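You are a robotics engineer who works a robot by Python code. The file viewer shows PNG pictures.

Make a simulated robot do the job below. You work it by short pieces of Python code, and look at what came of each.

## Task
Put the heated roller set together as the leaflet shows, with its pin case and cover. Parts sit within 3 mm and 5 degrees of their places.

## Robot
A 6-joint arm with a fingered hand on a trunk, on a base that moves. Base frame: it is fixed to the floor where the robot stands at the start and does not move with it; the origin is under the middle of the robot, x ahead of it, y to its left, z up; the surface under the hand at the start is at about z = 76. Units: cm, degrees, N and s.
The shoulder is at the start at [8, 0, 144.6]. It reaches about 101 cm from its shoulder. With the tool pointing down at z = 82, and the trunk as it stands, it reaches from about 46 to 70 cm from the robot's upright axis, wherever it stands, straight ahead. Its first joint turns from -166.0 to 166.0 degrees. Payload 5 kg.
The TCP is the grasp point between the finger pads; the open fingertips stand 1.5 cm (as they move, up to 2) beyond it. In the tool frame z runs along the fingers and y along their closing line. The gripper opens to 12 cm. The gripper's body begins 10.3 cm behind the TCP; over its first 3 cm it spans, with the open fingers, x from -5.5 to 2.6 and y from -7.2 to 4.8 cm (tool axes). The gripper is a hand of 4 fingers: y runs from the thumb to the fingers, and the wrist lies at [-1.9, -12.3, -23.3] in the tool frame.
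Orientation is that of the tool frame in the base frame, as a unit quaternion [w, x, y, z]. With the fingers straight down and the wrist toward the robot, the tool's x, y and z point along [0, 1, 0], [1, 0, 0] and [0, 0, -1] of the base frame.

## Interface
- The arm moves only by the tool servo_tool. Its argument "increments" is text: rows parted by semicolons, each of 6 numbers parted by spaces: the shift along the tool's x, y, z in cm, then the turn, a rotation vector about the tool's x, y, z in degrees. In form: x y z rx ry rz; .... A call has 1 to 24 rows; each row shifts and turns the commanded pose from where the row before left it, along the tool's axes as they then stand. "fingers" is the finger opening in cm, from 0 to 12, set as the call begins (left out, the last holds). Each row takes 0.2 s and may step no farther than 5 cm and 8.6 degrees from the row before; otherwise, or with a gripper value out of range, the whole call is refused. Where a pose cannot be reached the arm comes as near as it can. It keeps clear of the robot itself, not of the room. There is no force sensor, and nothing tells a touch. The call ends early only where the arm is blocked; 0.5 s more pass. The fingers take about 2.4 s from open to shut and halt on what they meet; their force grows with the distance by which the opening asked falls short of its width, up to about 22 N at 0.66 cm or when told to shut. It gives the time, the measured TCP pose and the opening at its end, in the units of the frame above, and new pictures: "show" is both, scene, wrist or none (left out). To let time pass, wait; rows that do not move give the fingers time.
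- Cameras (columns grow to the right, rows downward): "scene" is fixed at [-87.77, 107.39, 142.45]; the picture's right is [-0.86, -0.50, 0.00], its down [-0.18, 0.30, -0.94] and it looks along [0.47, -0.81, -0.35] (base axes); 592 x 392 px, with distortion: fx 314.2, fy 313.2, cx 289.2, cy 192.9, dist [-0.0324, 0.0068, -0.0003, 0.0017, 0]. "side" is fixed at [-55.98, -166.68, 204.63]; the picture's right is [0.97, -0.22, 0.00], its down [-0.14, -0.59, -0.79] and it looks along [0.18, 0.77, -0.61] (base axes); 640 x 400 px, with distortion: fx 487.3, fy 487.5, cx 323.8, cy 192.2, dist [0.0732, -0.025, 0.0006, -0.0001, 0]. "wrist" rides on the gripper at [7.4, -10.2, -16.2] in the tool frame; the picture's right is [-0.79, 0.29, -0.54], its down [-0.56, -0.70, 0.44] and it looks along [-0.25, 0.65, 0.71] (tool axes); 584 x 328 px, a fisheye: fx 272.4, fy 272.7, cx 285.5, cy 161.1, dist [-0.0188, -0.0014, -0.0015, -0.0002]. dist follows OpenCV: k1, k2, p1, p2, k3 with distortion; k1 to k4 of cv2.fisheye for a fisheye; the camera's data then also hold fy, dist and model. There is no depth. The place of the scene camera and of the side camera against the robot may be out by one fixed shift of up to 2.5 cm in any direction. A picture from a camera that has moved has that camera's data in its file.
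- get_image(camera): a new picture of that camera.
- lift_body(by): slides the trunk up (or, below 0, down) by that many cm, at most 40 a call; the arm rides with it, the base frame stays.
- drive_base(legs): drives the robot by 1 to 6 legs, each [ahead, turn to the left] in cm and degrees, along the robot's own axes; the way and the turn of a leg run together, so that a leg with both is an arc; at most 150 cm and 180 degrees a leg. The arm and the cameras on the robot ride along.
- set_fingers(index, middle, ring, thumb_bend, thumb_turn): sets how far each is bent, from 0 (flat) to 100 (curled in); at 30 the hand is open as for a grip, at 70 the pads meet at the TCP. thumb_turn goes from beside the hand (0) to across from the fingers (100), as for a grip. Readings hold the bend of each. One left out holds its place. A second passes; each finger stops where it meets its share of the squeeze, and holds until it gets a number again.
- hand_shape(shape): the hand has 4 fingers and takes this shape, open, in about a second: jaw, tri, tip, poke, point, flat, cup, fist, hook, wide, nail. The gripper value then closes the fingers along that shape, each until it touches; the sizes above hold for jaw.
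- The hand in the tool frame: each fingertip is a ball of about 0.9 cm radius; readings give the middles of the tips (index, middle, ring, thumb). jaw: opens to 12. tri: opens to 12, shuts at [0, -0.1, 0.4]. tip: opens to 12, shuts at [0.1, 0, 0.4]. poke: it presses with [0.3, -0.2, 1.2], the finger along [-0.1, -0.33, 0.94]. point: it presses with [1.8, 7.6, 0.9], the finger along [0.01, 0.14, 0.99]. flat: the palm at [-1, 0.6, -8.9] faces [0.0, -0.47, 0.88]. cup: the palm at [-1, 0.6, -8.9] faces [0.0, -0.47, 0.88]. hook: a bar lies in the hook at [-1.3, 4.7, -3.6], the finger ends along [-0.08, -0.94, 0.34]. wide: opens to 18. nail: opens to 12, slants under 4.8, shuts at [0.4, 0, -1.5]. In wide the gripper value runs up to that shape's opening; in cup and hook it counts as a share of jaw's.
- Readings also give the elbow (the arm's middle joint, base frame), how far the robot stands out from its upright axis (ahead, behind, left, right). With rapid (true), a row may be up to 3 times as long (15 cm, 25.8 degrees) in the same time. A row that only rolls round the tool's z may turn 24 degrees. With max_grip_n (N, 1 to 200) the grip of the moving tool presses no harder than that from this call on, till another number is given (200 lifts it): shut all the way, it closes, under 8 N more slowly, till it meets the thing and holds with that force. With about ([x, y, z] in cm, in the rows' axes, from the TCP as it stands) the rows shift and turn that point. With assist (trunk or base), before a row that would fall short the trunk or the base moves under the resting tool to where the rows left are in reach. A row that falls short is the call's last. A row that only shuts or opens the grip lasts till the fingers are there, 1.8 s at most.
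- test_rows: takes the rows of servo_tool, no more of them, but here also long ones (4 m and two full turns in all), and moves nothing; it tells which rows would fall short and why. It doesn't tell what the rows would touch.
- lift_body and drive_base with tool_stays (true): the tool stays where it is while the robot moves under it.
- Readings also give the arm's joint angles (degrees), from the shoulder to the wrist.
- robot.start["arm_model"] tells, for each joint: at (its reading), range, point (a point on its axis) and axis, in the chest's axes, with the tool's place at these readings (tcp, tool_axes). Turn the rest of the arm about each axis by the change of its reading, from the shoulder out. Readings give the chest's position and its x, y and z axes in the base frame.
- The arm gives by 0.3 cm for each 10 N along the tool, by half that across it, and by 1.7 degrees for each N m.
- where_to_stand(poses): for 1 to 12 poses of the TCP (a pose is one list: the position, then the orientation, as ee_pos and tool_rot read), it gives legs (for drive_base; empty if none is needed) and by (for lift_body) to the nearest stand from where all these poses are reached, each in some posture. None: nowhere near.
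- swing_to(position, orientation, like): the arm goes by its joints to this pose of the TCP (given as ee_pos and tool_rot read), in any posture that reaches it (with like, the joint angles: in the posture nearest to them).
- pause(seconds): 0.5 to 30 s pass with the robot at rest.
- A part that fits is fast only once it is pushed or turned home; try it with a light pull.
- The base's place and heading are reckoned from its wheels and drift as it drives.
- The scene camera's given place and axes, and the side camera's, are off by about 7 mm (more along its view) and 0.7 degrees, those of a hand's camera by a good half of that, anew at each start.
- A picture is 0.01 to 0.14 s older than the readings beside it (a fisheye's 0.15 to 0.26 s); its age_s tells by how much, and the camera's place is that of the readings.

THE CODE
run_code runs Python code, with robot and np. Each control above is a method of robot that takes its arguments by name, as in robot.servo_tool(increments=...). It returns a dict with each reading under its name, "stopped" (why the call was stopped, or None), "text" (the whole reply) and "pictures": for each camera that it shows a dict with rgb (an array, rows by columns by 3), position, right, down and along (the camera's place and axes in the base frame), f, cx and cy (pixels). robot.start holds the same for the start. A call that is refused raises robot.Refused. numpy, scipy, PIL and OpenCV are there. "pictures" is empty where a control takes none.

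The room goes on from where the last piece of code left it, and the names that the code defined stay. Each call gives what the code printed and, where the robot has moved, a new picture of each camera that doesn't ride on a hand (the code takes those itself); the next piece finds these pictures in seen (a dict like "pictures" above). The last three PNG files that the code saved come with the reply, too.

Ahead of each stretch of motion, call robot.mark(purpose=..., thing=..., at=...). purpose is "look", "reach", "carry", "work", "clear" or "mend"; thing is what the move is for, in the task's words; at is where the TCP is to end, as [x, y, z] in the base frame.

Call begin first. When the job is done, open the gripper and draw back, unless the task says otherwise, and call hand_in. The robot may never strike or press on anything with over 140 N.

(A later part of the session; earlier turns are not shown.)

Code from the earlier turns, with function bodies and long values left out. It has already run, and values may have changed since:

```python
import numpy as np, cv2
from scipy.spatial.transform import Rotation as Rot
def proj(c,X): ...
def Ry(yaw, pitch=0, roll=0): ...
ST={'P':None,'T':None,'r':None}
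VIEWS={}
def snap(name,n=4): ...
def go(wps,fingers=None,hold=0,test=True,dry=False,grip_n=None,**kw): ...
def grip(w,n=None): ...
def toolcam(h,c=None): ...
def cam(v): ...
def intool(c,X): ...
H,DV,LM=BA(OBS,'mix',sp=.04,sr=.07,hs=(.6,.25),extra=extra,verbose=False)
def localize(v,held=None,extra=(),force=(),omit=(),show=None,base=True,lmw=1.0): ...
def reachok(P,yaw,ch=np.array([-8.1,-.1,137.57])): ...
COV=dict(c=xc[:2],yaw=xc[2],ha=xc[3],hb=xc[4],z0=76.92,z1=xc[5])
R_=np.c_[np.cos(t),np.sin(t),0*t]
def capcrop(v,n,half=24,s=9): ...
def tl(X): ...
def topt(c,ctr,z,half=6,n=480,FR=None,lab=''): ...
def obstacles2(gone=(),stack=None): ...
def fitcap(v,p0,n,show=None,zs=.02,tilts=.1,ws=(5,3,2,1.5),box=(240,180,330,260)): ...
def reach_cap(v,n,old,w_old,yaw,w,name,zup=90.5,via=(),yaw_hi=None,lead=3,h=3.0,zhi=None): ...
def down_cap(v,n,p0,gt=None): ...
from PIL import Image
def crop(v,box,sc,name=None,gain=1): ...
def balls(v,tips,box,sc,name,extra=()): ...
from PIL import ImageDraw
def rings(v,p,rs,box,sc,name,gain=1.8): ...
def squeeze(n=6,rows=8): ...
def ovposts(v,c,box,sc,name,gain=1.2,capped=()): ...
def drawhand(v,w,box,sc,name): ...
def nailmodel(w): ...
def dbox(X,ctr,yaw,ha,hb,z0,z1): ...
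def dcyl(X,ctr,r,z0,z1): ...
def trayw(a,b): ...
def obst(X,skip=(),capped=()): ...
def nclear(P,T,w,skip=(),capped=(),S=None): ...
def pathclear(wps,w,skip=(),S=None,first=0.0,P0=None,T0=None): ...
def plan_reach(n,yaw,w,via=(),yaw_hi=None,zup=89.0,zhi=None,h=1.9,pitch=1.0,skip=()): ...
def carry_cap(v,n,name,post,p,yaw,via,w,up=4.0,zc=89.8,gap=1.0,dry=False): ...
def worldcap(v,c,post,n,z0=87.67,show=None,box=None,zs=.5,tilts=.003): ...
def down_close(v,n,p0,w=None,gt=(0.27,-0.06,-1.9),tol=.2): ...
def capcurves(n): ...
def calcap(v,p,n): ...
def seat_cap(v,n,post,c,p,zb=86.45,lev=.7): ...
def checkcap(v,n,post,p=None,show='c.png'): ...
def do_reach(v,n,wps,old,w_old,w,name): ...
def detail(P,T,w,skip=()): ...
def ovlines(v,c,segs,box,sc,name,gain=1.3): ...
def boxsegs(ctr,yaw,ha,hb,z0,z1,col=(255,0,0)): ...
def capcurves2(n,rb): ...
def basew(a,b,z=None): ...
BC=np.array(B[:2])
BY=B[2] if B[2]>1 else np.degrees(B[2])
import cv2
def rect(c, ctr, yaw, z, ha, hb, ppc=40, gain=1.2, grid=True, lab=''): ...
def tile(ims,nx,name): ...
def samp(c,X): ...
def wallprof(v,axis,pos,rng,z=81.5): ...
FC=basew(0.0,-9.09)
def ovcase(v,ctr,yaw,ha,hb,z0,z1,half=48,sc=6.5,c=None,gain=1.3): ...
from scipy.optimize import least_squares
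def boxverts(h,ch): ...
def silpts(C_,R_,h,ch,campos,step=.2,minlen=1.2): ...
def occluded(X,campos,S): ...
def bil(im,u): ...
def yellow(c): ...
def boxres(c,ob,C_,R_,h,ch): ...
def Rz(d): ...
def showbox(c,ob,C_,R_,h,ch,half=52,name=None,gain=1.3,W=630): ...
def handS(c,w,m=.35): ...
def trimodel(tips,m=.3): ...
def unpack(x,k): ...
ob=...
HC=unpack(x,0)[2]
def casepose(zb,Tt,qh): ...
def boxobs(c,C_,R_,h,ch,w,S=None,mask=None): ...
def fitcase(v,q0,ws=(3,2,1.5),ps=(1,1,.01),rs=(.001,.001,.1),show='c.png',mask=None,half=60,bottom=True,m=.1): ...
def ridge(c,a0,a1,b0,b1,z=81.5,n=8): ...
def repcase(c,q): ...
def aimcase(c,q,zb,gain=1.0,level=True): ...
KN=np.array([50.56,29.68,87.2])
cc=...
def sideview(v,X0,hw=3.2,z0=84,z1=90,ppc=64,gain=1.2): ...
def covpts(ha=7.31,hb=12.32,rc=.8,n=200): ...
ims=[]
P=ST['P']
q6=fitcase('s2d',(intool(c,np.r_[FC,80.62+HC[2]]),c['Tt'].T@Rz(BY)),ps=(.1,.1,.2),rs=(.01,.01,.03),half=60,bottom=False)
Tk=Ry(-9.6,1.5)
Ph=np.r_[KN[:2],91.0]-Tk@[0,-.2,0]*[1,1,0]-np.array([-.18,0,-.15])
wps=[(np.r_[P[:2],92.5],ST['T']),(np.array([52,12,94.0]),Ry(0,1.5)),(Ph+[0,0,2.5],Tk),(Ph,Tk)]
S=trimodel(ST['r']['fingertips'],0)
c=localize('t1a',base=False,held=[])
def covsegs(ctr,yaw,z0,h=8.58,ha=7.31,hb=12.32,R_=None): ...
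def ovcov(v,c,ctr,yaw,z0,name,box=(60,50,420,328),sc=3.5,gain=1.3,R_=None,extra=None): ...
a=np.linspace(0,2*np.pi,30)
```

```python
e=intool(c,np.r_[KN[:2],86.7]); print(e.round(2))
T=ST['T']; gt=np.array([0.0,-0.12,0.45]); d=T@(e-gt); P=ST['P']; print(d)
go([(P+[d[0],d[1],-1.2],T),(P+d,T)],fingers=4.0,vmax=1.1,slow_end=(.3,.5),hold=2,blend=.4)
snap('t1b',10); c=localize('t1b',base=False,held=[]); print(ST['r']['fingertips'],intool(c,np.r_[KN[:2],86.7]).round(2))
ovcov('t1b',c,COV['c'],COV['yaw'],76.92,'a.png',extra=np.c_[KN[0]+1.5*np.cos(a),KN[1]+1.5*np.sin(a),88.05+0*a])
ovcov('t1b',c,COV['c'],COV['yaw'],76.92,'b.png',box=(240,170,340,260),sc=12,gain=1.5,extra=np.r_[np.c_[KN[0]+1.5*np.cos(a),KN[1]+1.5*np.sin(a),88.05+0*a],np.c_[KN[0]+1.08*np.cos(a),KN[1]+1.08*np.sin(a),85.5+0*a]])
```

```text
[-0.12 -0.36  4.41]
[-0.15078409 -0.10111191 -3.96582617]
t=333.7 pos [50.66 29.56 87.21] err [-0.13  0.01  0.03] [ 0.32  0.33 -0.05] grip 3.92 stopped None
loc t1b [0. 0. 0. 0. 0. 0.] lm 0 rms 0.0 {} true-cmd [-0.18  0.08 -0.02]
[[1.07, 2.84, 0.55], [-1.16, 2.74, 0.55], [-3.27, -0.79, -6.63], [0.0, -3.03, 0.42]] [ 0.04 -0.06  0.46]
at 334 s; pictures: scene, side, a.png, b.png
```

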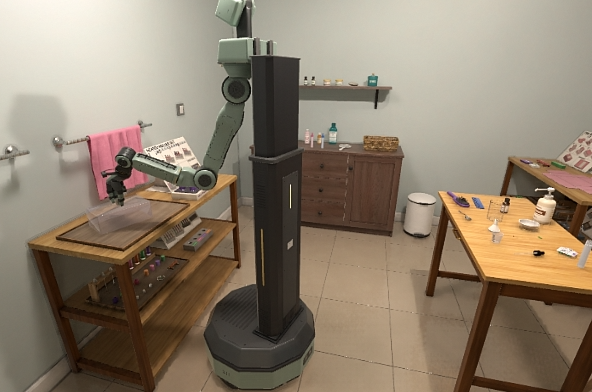

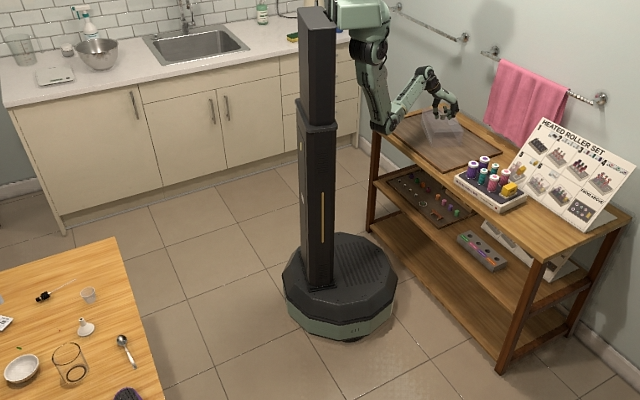

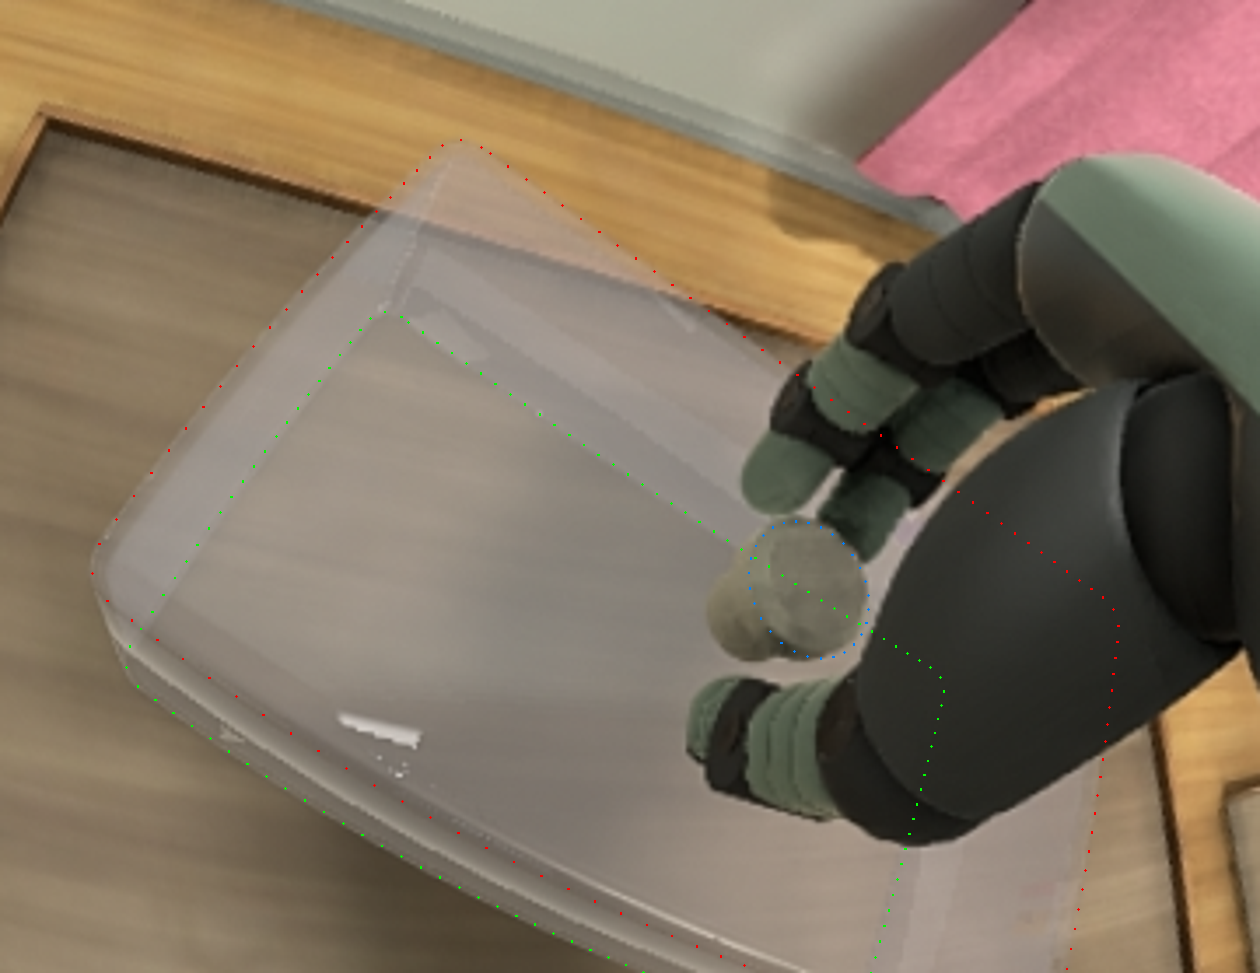

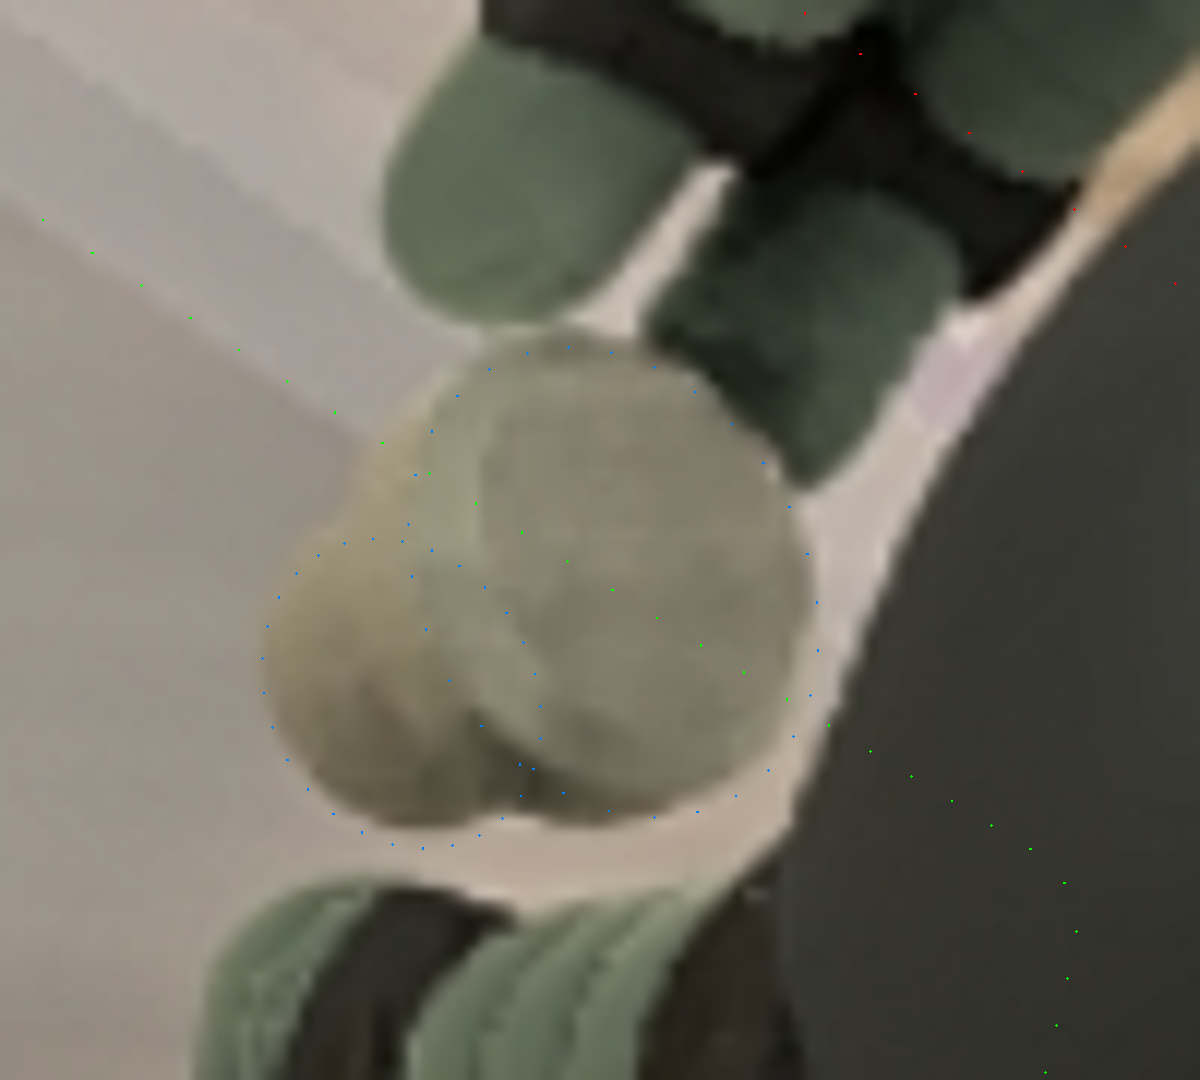

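```python
HAZE=np.array([200,200,228.])
CP_=dict(ha=7.31,hb=12.32,h=8.58,ta=.2,tb=.2,r=.45)
def covedges(cp,camloc):
    # returns dict name -> (p0,p1,inward direction of more haze) in the cover frame (origin at the middle of the rim)
    ha,hb,h,r=cp['ha'],cp['hb'],cp['h'],cp['r']; E={}
    E['nb']=([-ha,-hb+1.5,0],[-ha,hb-1.5,0],[1,0,0])
    E['fb']=([ha-cp['ta'],-hb+1.5,0],[ha-cp['ta'],hb-1.5,0],[1,0,0])
    E['lb']=([-ha+1.5,hb-cp['tb'],0],[ha-1.5,hb-cp['tb'],0],[0,1,0])
    E['rb']=([-ha+1.5,-hb+cp['tb'],0],[ha-1.5,-hb+cp['tb'],0],[0,-1,0])
    for nm,ax,sg,hh,oth in [('ft',0,1,ha,hb),('lt',1,1,hb,ha),('rt',1,-1,hb,ha)]:
        c0=np.array([sg*(hh-r),h-r]); d=c0-np.array([camloc[ax],camloc[2]]); d/=np.linalg.norm(d); nrm=np.array([-d[1],d[0]]); nrm*=np.sign(nrm[0]*sg); q=c0+r*nrm
        E[nm]=(([q[0],-oth+1.5,q[1]],[q[0],oth-1.5,q[1]],[-sg,0,0]) if ax==0 else ([-oth+1.5,q[0],q[1]],[oth-1.5,q[0],q[1]],[0,-sg,0]))
    return {k:tuple(np.array(x,float) for x in v) for k,v in E.items()}
import matplotlib.path as mpth
HPOLY=mpth.Path([(262,195),(272,160),(300,125),(350,90),(380,88),(460,120),(590,150),(590,335),(470,335),(415,255),(345,300),(315,298),(252,275),(248,245),(254,212)])
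def covobs(c,O_,R_,cp,w,names=None,step=.7,thr=3.5):
    E=covedges(cp,R_.T@(c['position']-O_)); im=np.asarray(c['rgb'],np.float32); out=[]
    for nm,(a,b,dn) in E.items():
        if names and nm not in names: continue
        L_=np.linalg.norm(b-a)
        for t in np.arange(0,1.001,step/L_):
            X=O_+R_@(a+t*(b-a)); U=proj(c,np.array([X,X+R_@(b-a)/L_*.1,X+R_@dn*.1])); tn=U[1]-U[0]; tn/=np.linalg.norm(tn); N=np.array([tn[1],-tn[0]]); N*=np.sign(N@(U[2]-U[0])); U=U[0]
            if not(6<U[0]<578 and 6<U[1]<323) or HPOLY.contains_point(U): continue
            s=np.arange(-w-2,w+2.01,.25); pr=bil(im,U+s[:,None,None]*N+np.arange(-3,3.1,1)[None,:,None]*tn).mean(1)
            a_,b_=pr[10:],pr[:-10]; dv=HAZE-b_; nv=np.linalg.norm(dv,axis=1); g=((a_-b_)*dv).sum(1)/nv; perp=np.sqrt(np.maximum(((a_-b_)**2).sum(1)-g*g,0)); ss=s[5:-5]
            sc=np.where(np.abs(ss)<=w,g-.5*perp,-99); m=sc.argmax()
            if sc[m]<thr or g[m]/nv[m]>.45 or abs(ss[m])>w-.2: continue
            f=(pr[m:m+11]-pr[m])@dv[m]/((pr[m+10]-pr[m])@dv[m]); i=[k for k in range(10) if f[k]<.5<=f[k+1]]
            if not i: continue
            i=min(i,key=lambda k:abs(k-4.5)); out.append((nm,t,U+N*(s[m+i]+.25*(.5-f[i])/(f[i+1]-f[i])),N))
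    return out
def covres(c,ob,O_,R_,cp):
    E=covedges(cp,R_.T@(c['position']-O_)); X=np.array([O_+R_@(E[n_][0]+t*(E[n_][1]-E[n_][0])) for n_,t,_,_ in ob])
    return ((proj(c,X)-np.array([o[2] for o in ob]))*np.array([o[3] for o in ob])).sum(1)
def rob(r,s=.35): return np.sign(r)*np.sqrt(s*s*np.log1p((r/s)**2))
def showcov(c,ob,O_,R_,cp,name,box=(60,50,420,328),sc=3.5,gain=1.3,extra=None):
    im=Image.fromarray(np.clip(np.asarray(c['rgb'])*gain,0,255).astype(np.uint8)).crop(box).resize((int((box[2]-box[0])*sc),int((box[3]-box[1])*sc)),Image.BICUBIC); d=ImageDraw.Draw(im)
    for nm,(a,b,_) in covedges(cp,R_.T@(c['position']-O_)).items():
        for u in (proj(c,O_+(a+np.linspace(0,1,25)[:,None]*(b-a))@R_.T)+.5-box[:2])*sc: d.ellipse([u[0]-.8,u[1]-.8,u[0]+.8,u[1]+.8],fill=(255,0,0))
    for o in ob:
        u=(o[2]+.5-box[:2])*sc; d.ellipse([u[0]-1,u[1]-1,u[0]+1,u[1]+1],fill=(0,255,0))
    if extra is not None:
        for u in (proj(c,extra)+.5-box[:2])*sc: d.ellipse([u[0]-.8,u[1]-.8,u[0]+.8,u[1]+.8],fill=(0,128,255))
    im.save(name)
def edgestat(c,ob,O_,R_,cp):
    r=covres(c,ob,O_,R_,cp); nm=np.array([o[0] for o in ob]); return {str(k):(int((nm==k).sum()),round(float(np.median(r[nm==k])),2),round(float(np.median(np.abs(r[nm==k]-np.median(r[nm==k])))),2)) for k in dict.fromkeys(nm)}
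for v in ['t1a','t1b']:
    cc=cam(v); O_=np.r_[COV['c'],76.92]; R_=Rz(COV['yaw']); ob=covobs(cc,O_,R_,CP_,3); print(v,edgestat(cc,ob,O_,R_,CP_))
showcov(cc,ob,O_,R_,CP_,'a.png')
```

```text
Traceback (most recent call last):
  File "code151", line 14, in <module>
    import matplotlib.path as mpth
ModuleNotFoundError: No module named 'matplotlib'
at 334 s; pictures: none, as the robot has not moved
```

```python
HPOLY=np.array([(262,195),(272,160),(300,125),(350,90),(380,88),(460,120),(590,150),(590,335),(470,335),(415,255),(345,300),(315,298),(252,275),(248,245),(254,212)],np.float32)
def covobs(c,O_,R_,cp,w,names=None,step=.7,thr=3.5):
    E=covedges(cp,R_.T@(c['position']-O_)); im=np.asarray(c['rgb'],np.float32); out=[]
    for nm,(a,b,dn) in E.items():
        if names and nm not in names: continue
        L_=np.linalg.norm(b-a)
        for t in np.arange(0,1.001,step/L_):
            X=O_+R_@(a+t*(b-a)); U=proj(c,np.array([X,X+R_@(b-a)/L_*.1,X+R_@dn*.1])); tn=U[1]-U[0]; tn/=np.linalg.norm(tn); N=np.array([tn[1],-tn[0]]); N*=np.sign(N@(U[2]-U[0])); U=U[0]
            if not(6<U[0]<578 and 6<U[1]<323) or cv2.pointPolygonTest(HPOLY,(float(U[0]),float(U[1])),False)>0: continue
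            s=np.arange(-w-2,w+2.01,.25); pr=bil(im,U+s[:,None,None]*N+np.arange(-3,3.1,1)[None,:,None]*tn).mean(1)
            a_,b_=pr[10:],pr[:-10]; dv=HAZE-b_; nv=np.linalg.norm(dv,axis=1); g=((a_-b_)*dv).sum(1)/nv; perp=np.sqrt(np.maximum(((a_-b_)**2).sum(1)-g*g,0)); ss=s[5:-5]
            sc=np.where(np.abs(ss)<=w,g-.5*perp,-99); m=sc.argmax()
            if sc[m]<thr or g[m]/nv[m]>.45 or abs(ss[m])>w-.2: continue
            f=(pr[m:m+11]-pr[m])@dv[m]/((pr[m+10]-pr[m])@dv[m]); i=[k for k in range(10) if f[k]<.5<=f[k+1]]
            if not i: continue
            i=min(i,key=lambda k:abs(k-4.5)); out.append((nm,t,U+N*(s[m+i]+.25*(.5-f[i])/(f[i+1]-f[i])),N))
    return out
def covres(c,ob,O_,R_,cp):
    E=covedges(cp,R_.T@(c['position']-O_)); X=np.array([O_+R_@(E[n_][0]+t*(E[n_][1]-E[n_][0])) for n_,t,_,_ in ob])
    return ((proj(c,X)-np.array([o[2] for o in ob]))*np.array([o[3] for o in ob])).sum(1)
def rob(r,s=.35): return np.sign(r)*np.sqrt(s*s*np.log1p((r/s)**2))
def showcov(c,ob,O_,R_,cp,name,box=(60,50,420,328),sc=3.5,gain=1.3,extra=None):
    im=Image.fromarray(np.clip(np.asarray(c['rgb'])*gain,0,255).astype(np.uint8)).crop(box).resize((int((box[2]-box[0])*sc),int((box[3]-box[1])*sc)),Image.BICUBIC); d=ImageDraw.Draw(im)
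    for nm,(a,b,_) in covedges(cp,R_.T@(c['position']-O_)).items():
        for u in (proj(c,O_+(a+np.linspace(0,1,25)[:,None]*(b-a))@R_.T)+.5-box[:2])*sc: d.ellipse([u[0]-.8,u[1]-.8,u[0]+.8,u[1]+.8],fill=(255,0,0))
    for o in ob:
        u=(o[2]+.5-box[:2])*sc; d.ellipse([u[0]-1,u[1]-1,u[0]+1,u[1]+1],fill=(0,255,0))
    if extra is not None:
        for u in (proj(c,extra)+.5-box[:2])*sc: d.ellipse([u[0]-.8,u[1]-.8,u[0]+.8,u[1]+.8],fill=(0,128,255))
    im.save(name)
def edgestat(c,ob,O_,R_,cp):
    r=covres(c,ob,O_,R_,cp); nm=np.array([o[0] for o in ob]); return {str(k):(int((nm==k).sum()),round(float(np.median(r[nm==k])),2),round(float(np.median(np.abs(r[nm==k]-np.median(r[nm==k])))),2)) for k in dict.fromkeys(nm)}
for v in ['t1a','t1b']:
    cc=cam(v); O_=np.r_[COV['c'],76.92]; R_=Rz(COV['yaw']); ob=covobs(cc,O_,R_,CP_,3); print(v,edgestat(cc,ob,O_,R_,CP_))
showcov(cc,ob,O_,R_,CP_,'a.png')
```

```text
t1a {'nb': (18, 0.36, 0.06), 'fb': (18, -0.9, 0.09), 'lb': (17, -0.34, 0.24), 'rb': (1, -1.8, 0.0), 'ft': (14, 1.91, 0.21), 'lt': (15, -2.45, 0.16), 'rt': (4, 1.14, 0.12)}
t1b {'nb': (20, 0.47, 0.04), 'fb': (15, -0.9, 0.07), 'lb': (17, -0.78, 0.15), 'rb': (2, -1.11, 0.01), 'ft': (12, 1.84, 0.26), 'lt': (16, 2.07, 0.11), 'rt': (6, 0.89, 0.39)}
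at 334 s; pictures: a.png
```

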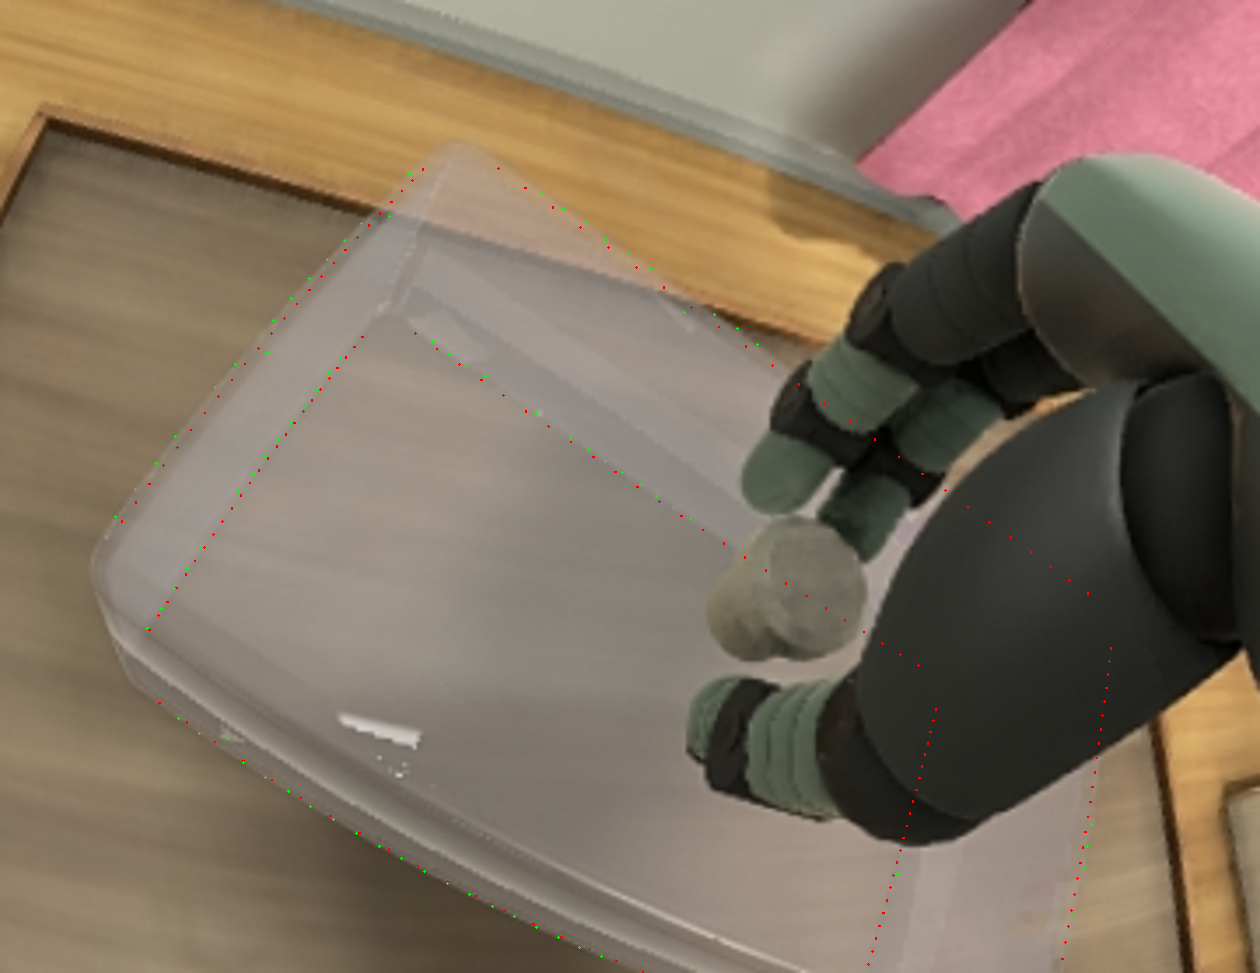

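```python
def covedges(cp,camloc):
    ha,hb,h,r=cp['ha'],cp['hb'],cp['h'],cp['r']; E={}
    E['nb']=([-ha,-hb+1.5,0],[-ha,hb-1.5,0],[1,0,0])
    E['fb']=([ha-cp['ta'],-hb+1.5,0],[ha-cp['ta'],hb-1.5,0],[1,0,0])
    E['lb']=([-ha+1.5,hb-cp['tb'],0],[ha-1.5,hb-cp['tb'],0],[0,1,0])
    E['rb']=([-ha+1.5,-hb+cp['tb'],0],[ha-1.5,-hb+cp['tb'],0],[0,-1,0])
    for nm,ax,sg,hh,oth in [('ft',0,1,ha+cp['df'],hb),('lt',1,1,hb+cp['dl'],ha),('rt',1,-1,hb+cp['dr'],ha)]:
        c0=np.array([sg*(hh-r),h-r]); d=c0-np.array([camloc[ax],camloc[2]]); d/=np.linalg.norm(d); nrm=np.array([-d[1],d[0]]); nrm*=np.sign(nrm[0]*sg); q=c0+r*nrm
        E[nm]=(([q[0],-oth+1.5,q[1]],[q[0],oth-1.5,q[1]],[-sg,0,0]) if ax==0 else ([-oth+1.5,q[0],q[1]],[oth-1.5,q[0],q[1]],[0,-sg,0]))
    return {k:tuple(np.array(x,float) for x in v) for k,v in E.items()}
keys=['ha','hb','ta','df','dl','dr']; x0=np.r_[7.31,12.32,.15,.15,.15,.1,COV['c'],COV['yaw'],np.zeros(6)]; x=x0.copy()
sig=np.r_[.1,.1,.08,.3,.3,.3,.08,.08,1,np.full(6,.08)]
def un(x,k):
    cp=dict(CP_); cp.update(zip(keys,x[:6])); cp['tb']=cp['ta']; return np.r_[x[6:8],76.92]+x[9+3*k:12+3*k],Rz(x[8]),cp
vs=['t1a','t1b']; cs=[cam(v) for v in vs]
for w in (2.0,1.5,1.2):
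    obs=[covobs(cs[k],*un(x,k),w,step=.4) for k in range(2)]
    f=lambda x:np.concatenate([rob(covres(cs[k],obs[k],*un(x,k))) for k in range(2)]+[(x-x0)/sig*.4])
    x=least_squares(f,x).x
print(x.round(3))
for k in range(2): print(edgestat(cs[k],obs[k],*un(x,k)))
O_,R_,CPC=un(x,1); print(CPC)
QC0=(intool(cs[1],O_),cs[1]['Tt'].T@R_); print(QC0[0].round(2),'knob axis in tool',(QC0[0]+QC0[1]@[0,0,11.13]).round(2))
showcov(cs[1],obs[1],O_,R_,CPC,'a.png',extra=O_+np.c_[1.5*np.cos(a),1.5*np.sin(a),11.13+0*a])
showcov(cs[1],obs[1],O_,R_,CPC,'b.png',box=(240,170,340,260),sc=12,gain=1.5,extra=O_+np.r_[np.c_[1.5*np.cos(a),1.5*np.sin(a),11.13+0*a],np.c_[1.08*np.cos(a),1.08*np.sin(a),8.58+0*a]])
```

```text
[ 7.354 12.353  0.115  0.203  0.178  0.045 50.544 29.707 -9.54  -0.001 -0.036  0.012 -0.004 -0.004  0.016]
{'nb': (35, 0.03, 0.07), 'fb': (32, 0.06, 0.08), 'lb': (30, -0.0, 0.16), 'rb': (3, -0.71, 0.09), 'ft': (24, 0.03, 0.19), 'lt': (30, 0.03, 0.12), 'rt': (6, -0.04, 0.11)}
{'nb': (33, 0.04, 0.07), 'fb': (28, 0.06, 0.06), 'lb': (30, -0.03, 0.16), 'rb': (1, 0.23, 0.0), 'ft': (21, -0.04, 0.25), 'lt': (30, -0.01, 0.07), 'rt': (11, 0.12, 0.26)}
{'ha': np.float64(7.3536287290725735), 'hb': np.float64(12.3529764415361), 'h': 8.58, 'ta': np.float64(0.11507471476731049), 'tb': np.float64(0.11507471476731049), 'r': 0.45, 'df': np.float64(0.20266310666905), 'dl': np.float64(0.17805093355736698), 'dr': np.float64(0.04459405182563342)}
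[ 0.01 -0.27 10.22] knob axis in tool [ 0.07 -0.06 -0.91]
at 334 s; pictures: a.png, b.png
```

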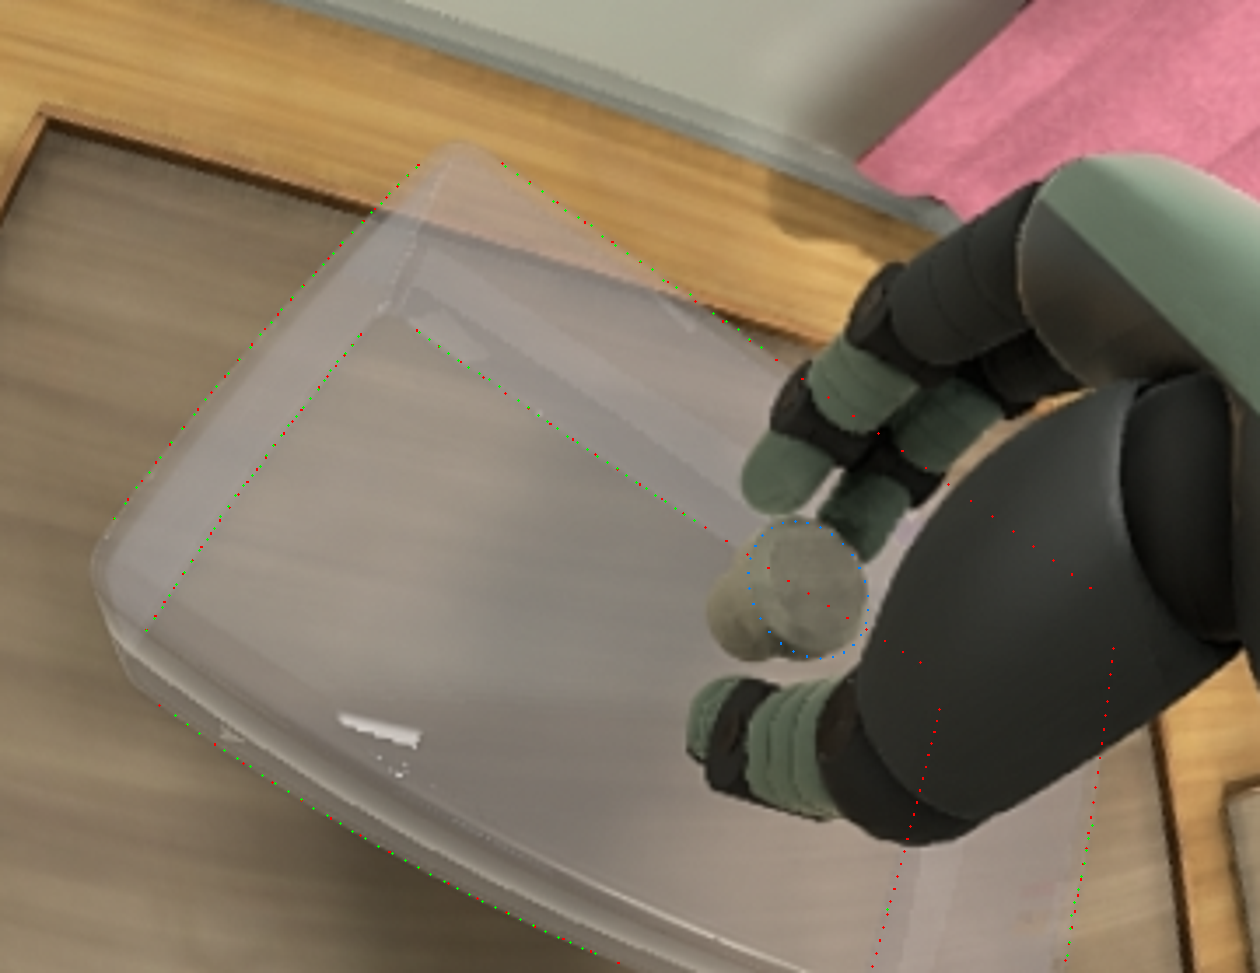

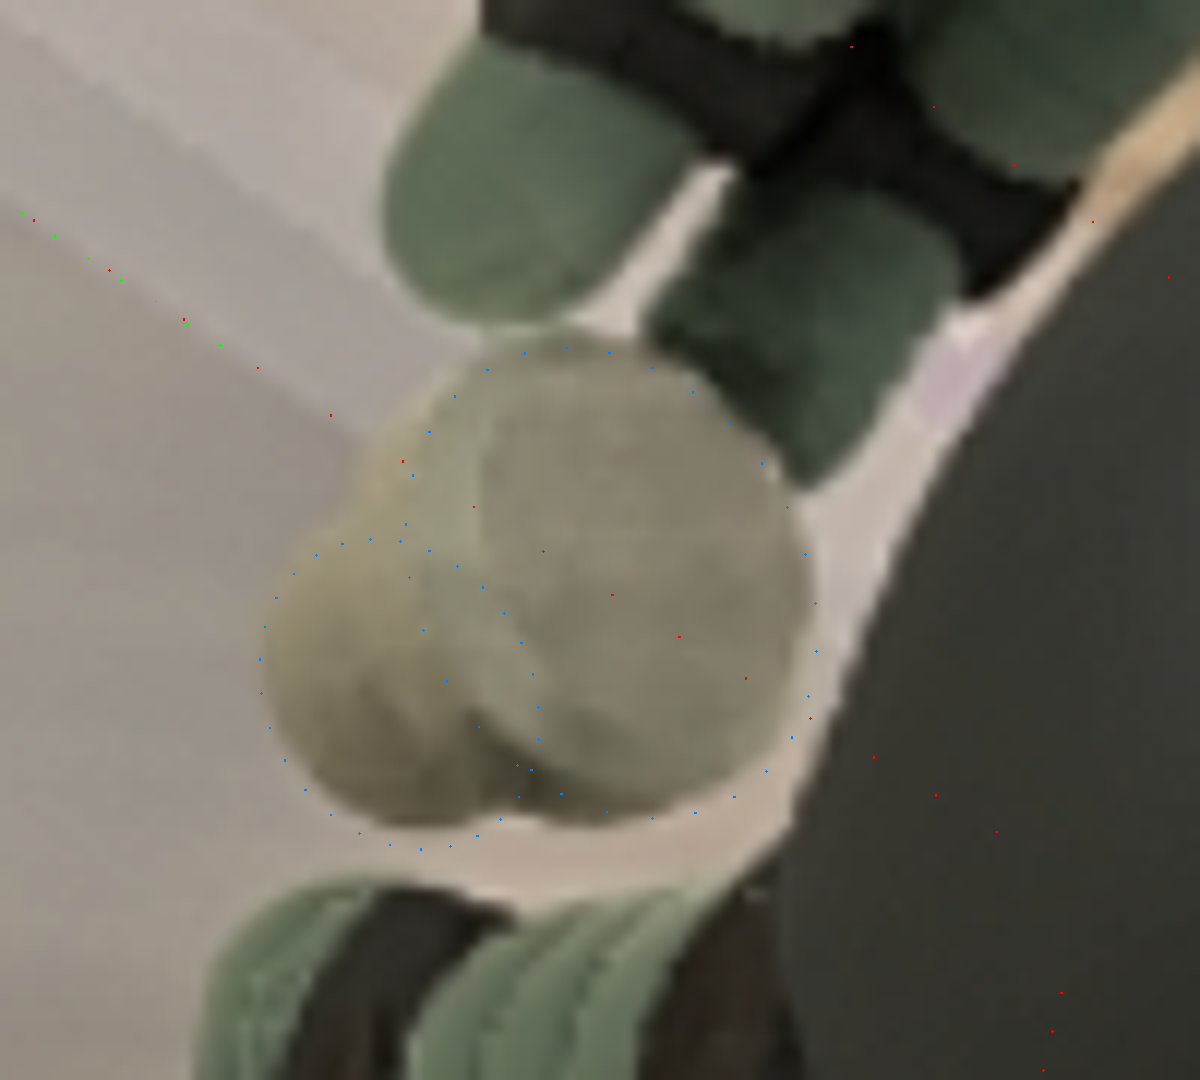

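```python
def knobobs(c,O_,R_,kp,w):
    im=np.asarray(c['rgb'],np.float32); out=[]; cl=R_.T@(c['position']-O_); az=np.arctan2(cl[1],cl[0])
    for nm,r,z,angs in [('head',kp[0],kp[1],np.r_[np.linspace(95,265,18)]),('stem',kp[2],kp[3],np.linspace(-70,70,12))]:
        for an in np.radians(angs)+az:
            dv=np.array([np.cos(an),np.sin(an),0]); U=proj(c,np.array([O_+R_@(r*dv+[0,0,z]),O_+R_@(r*np.array([np.cos(an+.02),np.sin(an+.02),0])+[0,0,z]),O_+R_@((r+.1)*dv+[0,0,z])]))
            tn=U[1]-U[0]; tn/=np.linalg.norm(tn); N=np.array([tn[1],-tn[0]]); N*=np.sign(N@(U[2]-U[0])); U=U[0]
            s=np.arange(-w-2,w+2.01,.25); pr=bil(im,(U+s[:,None]*N)[None])[0]; b=pr[:,2]; g=b[12:]-b[:-12]; ss=s[6:-6]; g=np.where(np.abs(ss)<=w,g,-99); m=g.argmax()
            if g[m]<10 or abs(ss[m])>w-.2: continue
            f=(b[m:m+13]-b[m])/g[m]; i=[k for k in range(12) if f[k]<.5<=f[k+1]]
            if i: i=min(i,key=lambda k:abs(k-5.5)); out.append((nm,an,U+N*(s[m+i]+.25*(.5-f[i])/(f[i+1]-f[i])),N))
    return out
def knobres(c,ob,O_,R_,kp):
    if not ob: return np.zeros(0)
    X=np.array([O_+R_@(np.array([np.cos(an),np.sin(an),0])*(kp[0] if nm=='head' else kp[2])+[0,0,kp[1] if nm=='head' else kp[3]]) for nm,an,_,_ in ob])
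    return ((proj(c,X)-np.array([o[2] for o in ob]))*np.array([o[3] for o in ob])).sum(1)
x0=np.r_[7.42,12.42,.25,.03,8.58,1.5,11.13,1.08,COV['c']+[.07,0],-9.54,np.zeros(6)]; x=x0.copy()
sig=np.r_[.2,.2,.1,.1,.1,.05,.08,.05,.2,.2,1,np.full(6,.06)]
def un(x,k):
    cp=dict(CP_); cp.update(ha=x[0],hb=x[1],ta=x[2],tb=x[2],df=x[3],dl=x[3],dr=x[3],h=x[4]); return np.r_[x[8:10],76.92]+x[11+3*k:14+3*k],Rz(x[10]),cp
kpf=lambda x:(x[5],x[6],x[7],x[4])
for w in (2.0,1.5,1.2):
    obs=[covobs(cs[k],*un(x,k),w,step=.4) for k in range(2)]; kob=[knobobs(cs[k],*un(x,k)[:2],kpf(x),w) for k in range(2)]
    f=lambda x:np.concatenate([rob(covres(cs[k],obs[k],*un(x,k))) for k in range(2)]+[rob(knobres(cs[k],kob[k],*un(x,k)[:2],kpf(x))) for k in range(2)]+[(x-x0)/sig*.4])
    x=least_squares(f,x).x
print(x.round(3))
for k in range(2): print(edgestat(cs[k],obs[k],*un(x,k)),len(kob[k]),np.std(knobres(cs[k],kob[k],*un(x,k)[:2],kpf(x))).round(2))
O_,R_,CPC=un(x,1); KP=kpf(x)
QC0=(intool(cs[1],O_),cs[1]['Tt'].T@R_); print(QC0[0].round(2),'knob axis in tool',(QC0[0]+QC0[1]@[0,0,9.8]).round(2))
showcov(cs[1],obs[1]+kob[1],O_,R_,CPC,'b.png',box=(240,170,340,260),sc=12,gain=1.5,extra=O_+np.r_[np.c_[KP[0]*np.cos(a),KP[0]*np.sin(a),KP[1]+0*a],np.c_[KP[2]*np.cos(a),KP[2]*np.sin(a),KP[3]+0*a]])
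```

```text
[ 7.421 12.411  0.243  0.042  8.616  1.492 11.137  1.04  50.622 29.746 -9.54   0.002 -0.015 -0.005 -0.002  0.015  0.009]
{'nb': (35, 0.02, 0.06), 'fb': (32, 0.02, 0.13), 'lb': (30, 0.0, 0.14), 'rb': (1, 1.6, 0.0), 'ft': (24, 0.06, 0.2), 'lt': (30, 0.04, 0.15), 'rt': (6, -0.04, 0.1)} 25 0.29
{'nb': (32, 0.04, 0.07), 'fb': (28, 0.07, 0.06), 'lb': (30, -0.04, 0.16), 'ft': (21, -0.05, 0.21), 'lt': (30, -0.01, 0.06), 'rt': (11, 0.05, 0.3)} 23 0.38
[ 0.08 -0.2  10.23] knob axis in tool [ 0.13 -0.02  0.43]
at 334 s; pictures: b.png
```

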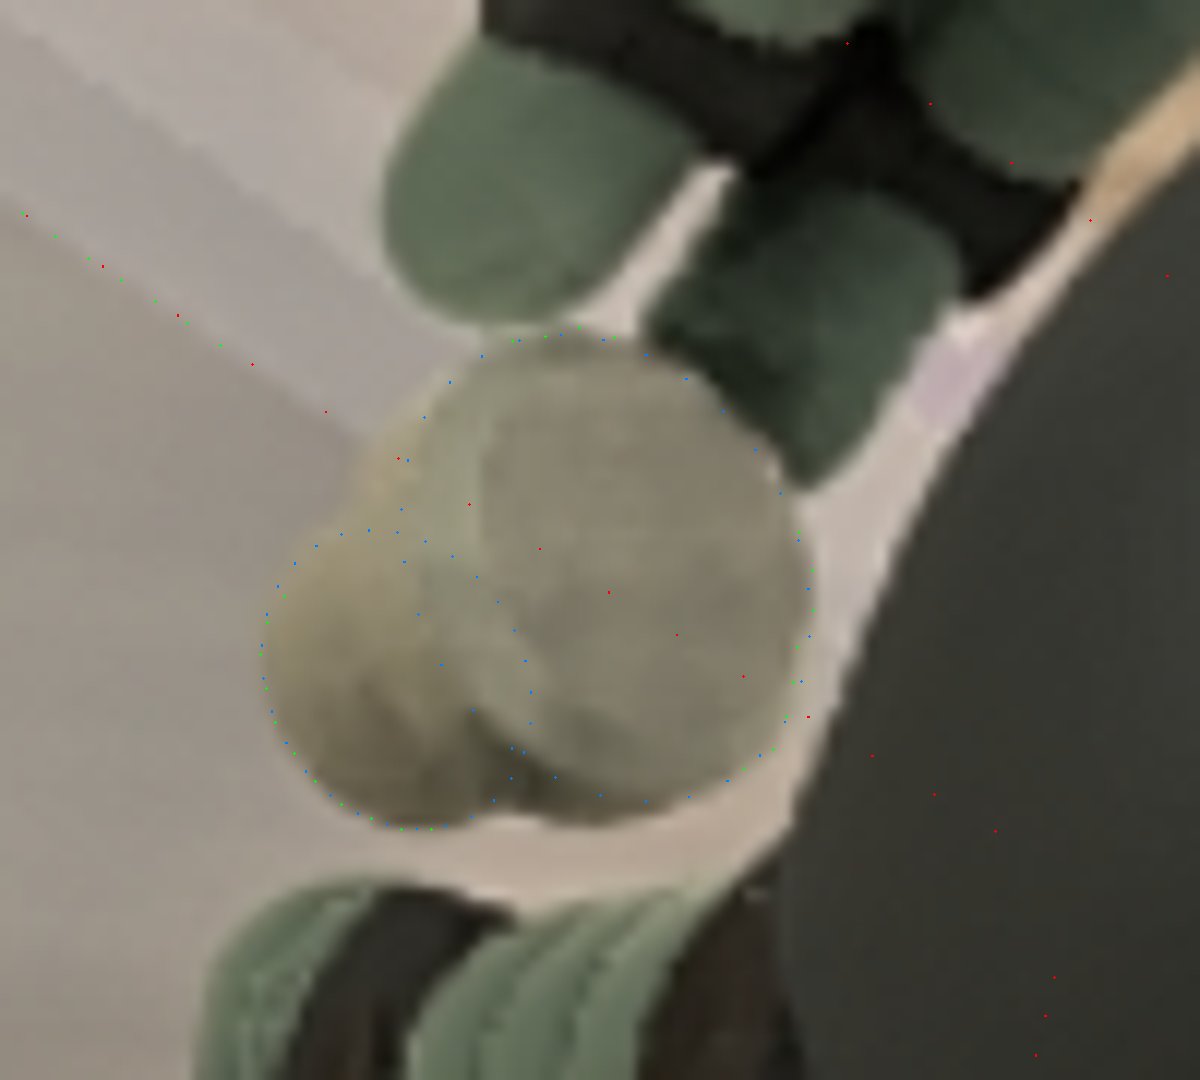

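```python
def fitcov(v,q0,ws=(3,2,1.2),ps=(.5,.5,.5),rs=(.05,.05,.05),names=None,knob=True,show='a.png'):
    tc=toolcam(H,VIEWS[v]); tc['rgb']=VIEWS[v]['rgb']; K0=q0[0]+q0[1]@[0,0,9.8]; x=np.zeros(6)
    def un(x):
        R_=Rot.from_rotvec(x[3:]).as_matrix()@q0[1]; return K0+x[:3]-R_@[0,0,9.8],R_
    for w in ws:
        ob=covobs(tc,*un(x),CPC,w,names=names,step=.4); kb=knobobs(tc,*un(x),KP,w) if knob else []
        f=lambda x:np.r_[rob(covres(tc,ob,*un(x),CPC),max(.35,w/4)),.6*rob(knobres(tc,kb,*un(x),KP),max(.35,w/4)),x[:3]/ps*.3,x[3:]/rs*.3]
        x=least_squares(f,x).x
    O_,R_=un(x); print('rim centre',O_.round(2),'knob',(O_+R_@[0,0,9.8]).round(2),'turn vs grasp',np.degrees(Rot.from_matrix(QC0[1].T@R_).as_rotvec()).round(2)); print('  ',edgestat(tc,ob,O_,R_,CPC),len(kb))
    if show: showcov(tc,ob+kb,O_,R_,CPC,show)
    return O_,R_
squeeze(14,9); snap('t1c',10)
qc=fitcov('t1c',QC0,ws=(5,3,2,1.2))
```

```text
t=336.7 pos [50.63 29.56 87.16] err [0. 0. 0.] [0. 0. 0.] grip 1.6 stopped None
  tips [[1.19, 1.57, 0.4], [-1.09, 1.44, 0.41], [-3.22, -0.47, -7.73], [-0.02, -1.91, 0.28]] [66.0, 67.0, 100.0, 64.0, 100.0]
rim centre [ 0.07 -0.09 10.19] knob [0.13 0.05 0.39] turn vs grasp [-0.04 -0.25 -0.08]
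   {'nb': (35, 0.02, 0.09), 'fb': (28, 0.05, 0.1), 'lb': (30, -0.04, 0.15), 'ft': (21, -0.03, 0.14), 'lt': (30, -0.01, 0.07), 'rt': (10, 0.01, 0.31)} 14
at 337 s; pictures: scene, side, a.png
```

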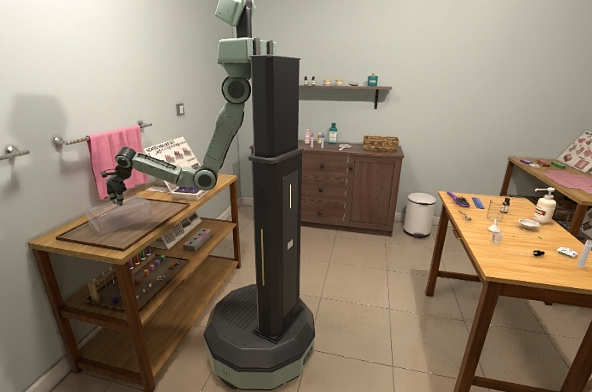

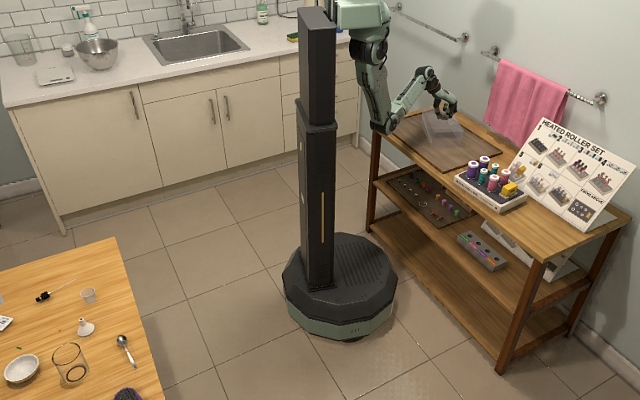

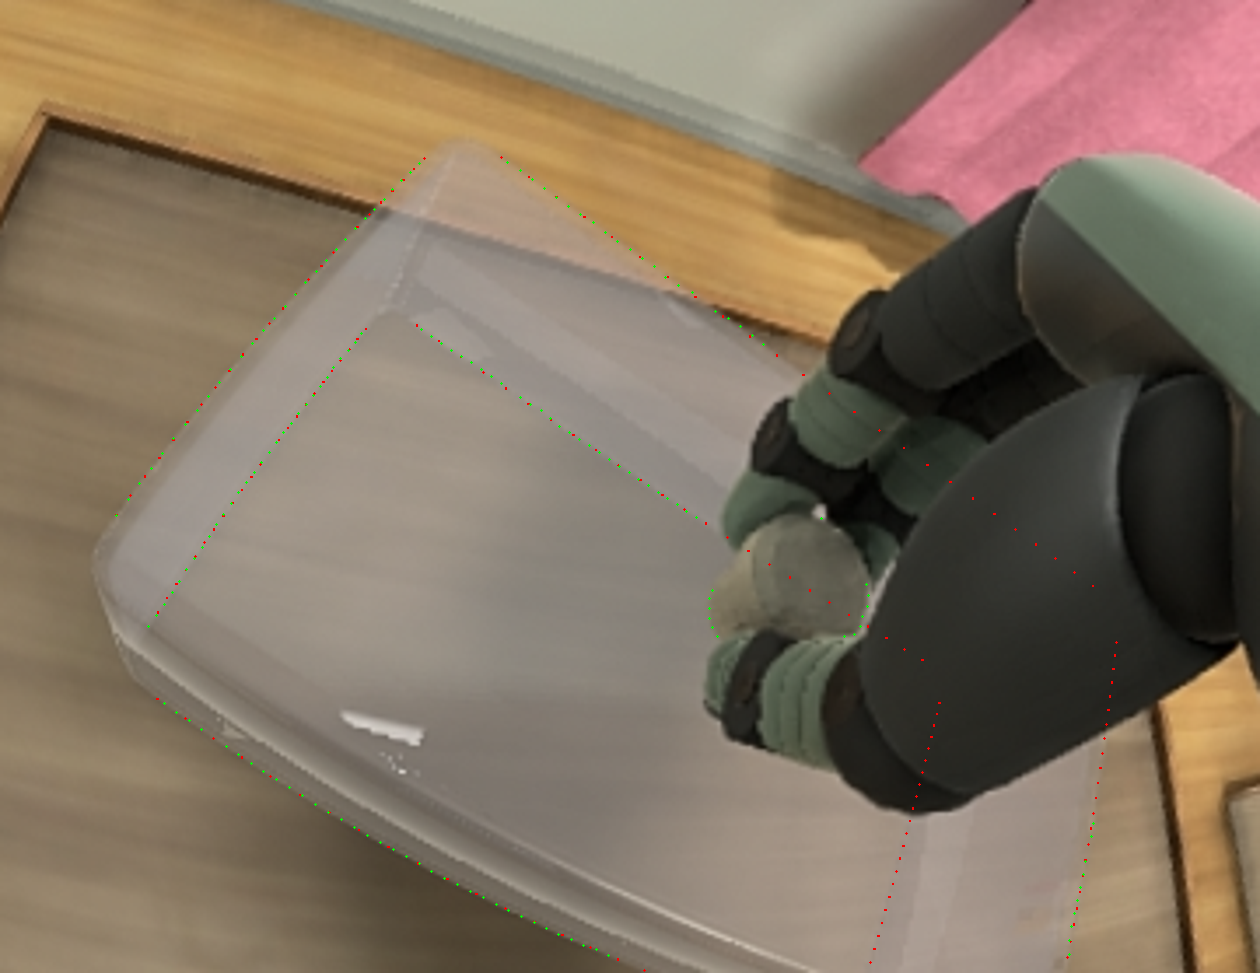

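```python
robot.mark(purpose='carry',thing='cover',at=[float(BC[0]),float(BC[1]),90.4])
go([(ST['P']+[0,0,4.0],ST['T'])],vmax=1.2,slow_start=(.3,.6),hold=1)
snap('t1d',10); print(ST['r']['fingertips'])
qd=fitcov('t1d',qc,ws=(6,4,2,1.2))
```

```text
t=338.0 pos [50.58 29.54 91.02] err [-0.21 -0.01 -0.16] [ 0.16  0.35 -0.05] grip 1.61 stopped None
[[1.19, 1.57, 0.4], [-1.09, 1.44, 0.41], [-3.22, -0.47, -7.73], [-0.02, -1.91, 0.28]]
rim centre [ 0.08 -0.   10.22] knob [0.15 0.14 0.43] turn vs grasp [-0.11 -0.24 -0.  ]
   {'nb': (36, -0.03, 0.07), 'fb': (29, 0.07, 0.11), 'lb': (30, -0.03, 0.07), 'ft': (22, -0.07, 0.16), 'lt': (29, 0.06, 0.13), 'rt': (11, 0.56, 0.32)} 13
at 338 s; pictures: scene, side, a.png
```

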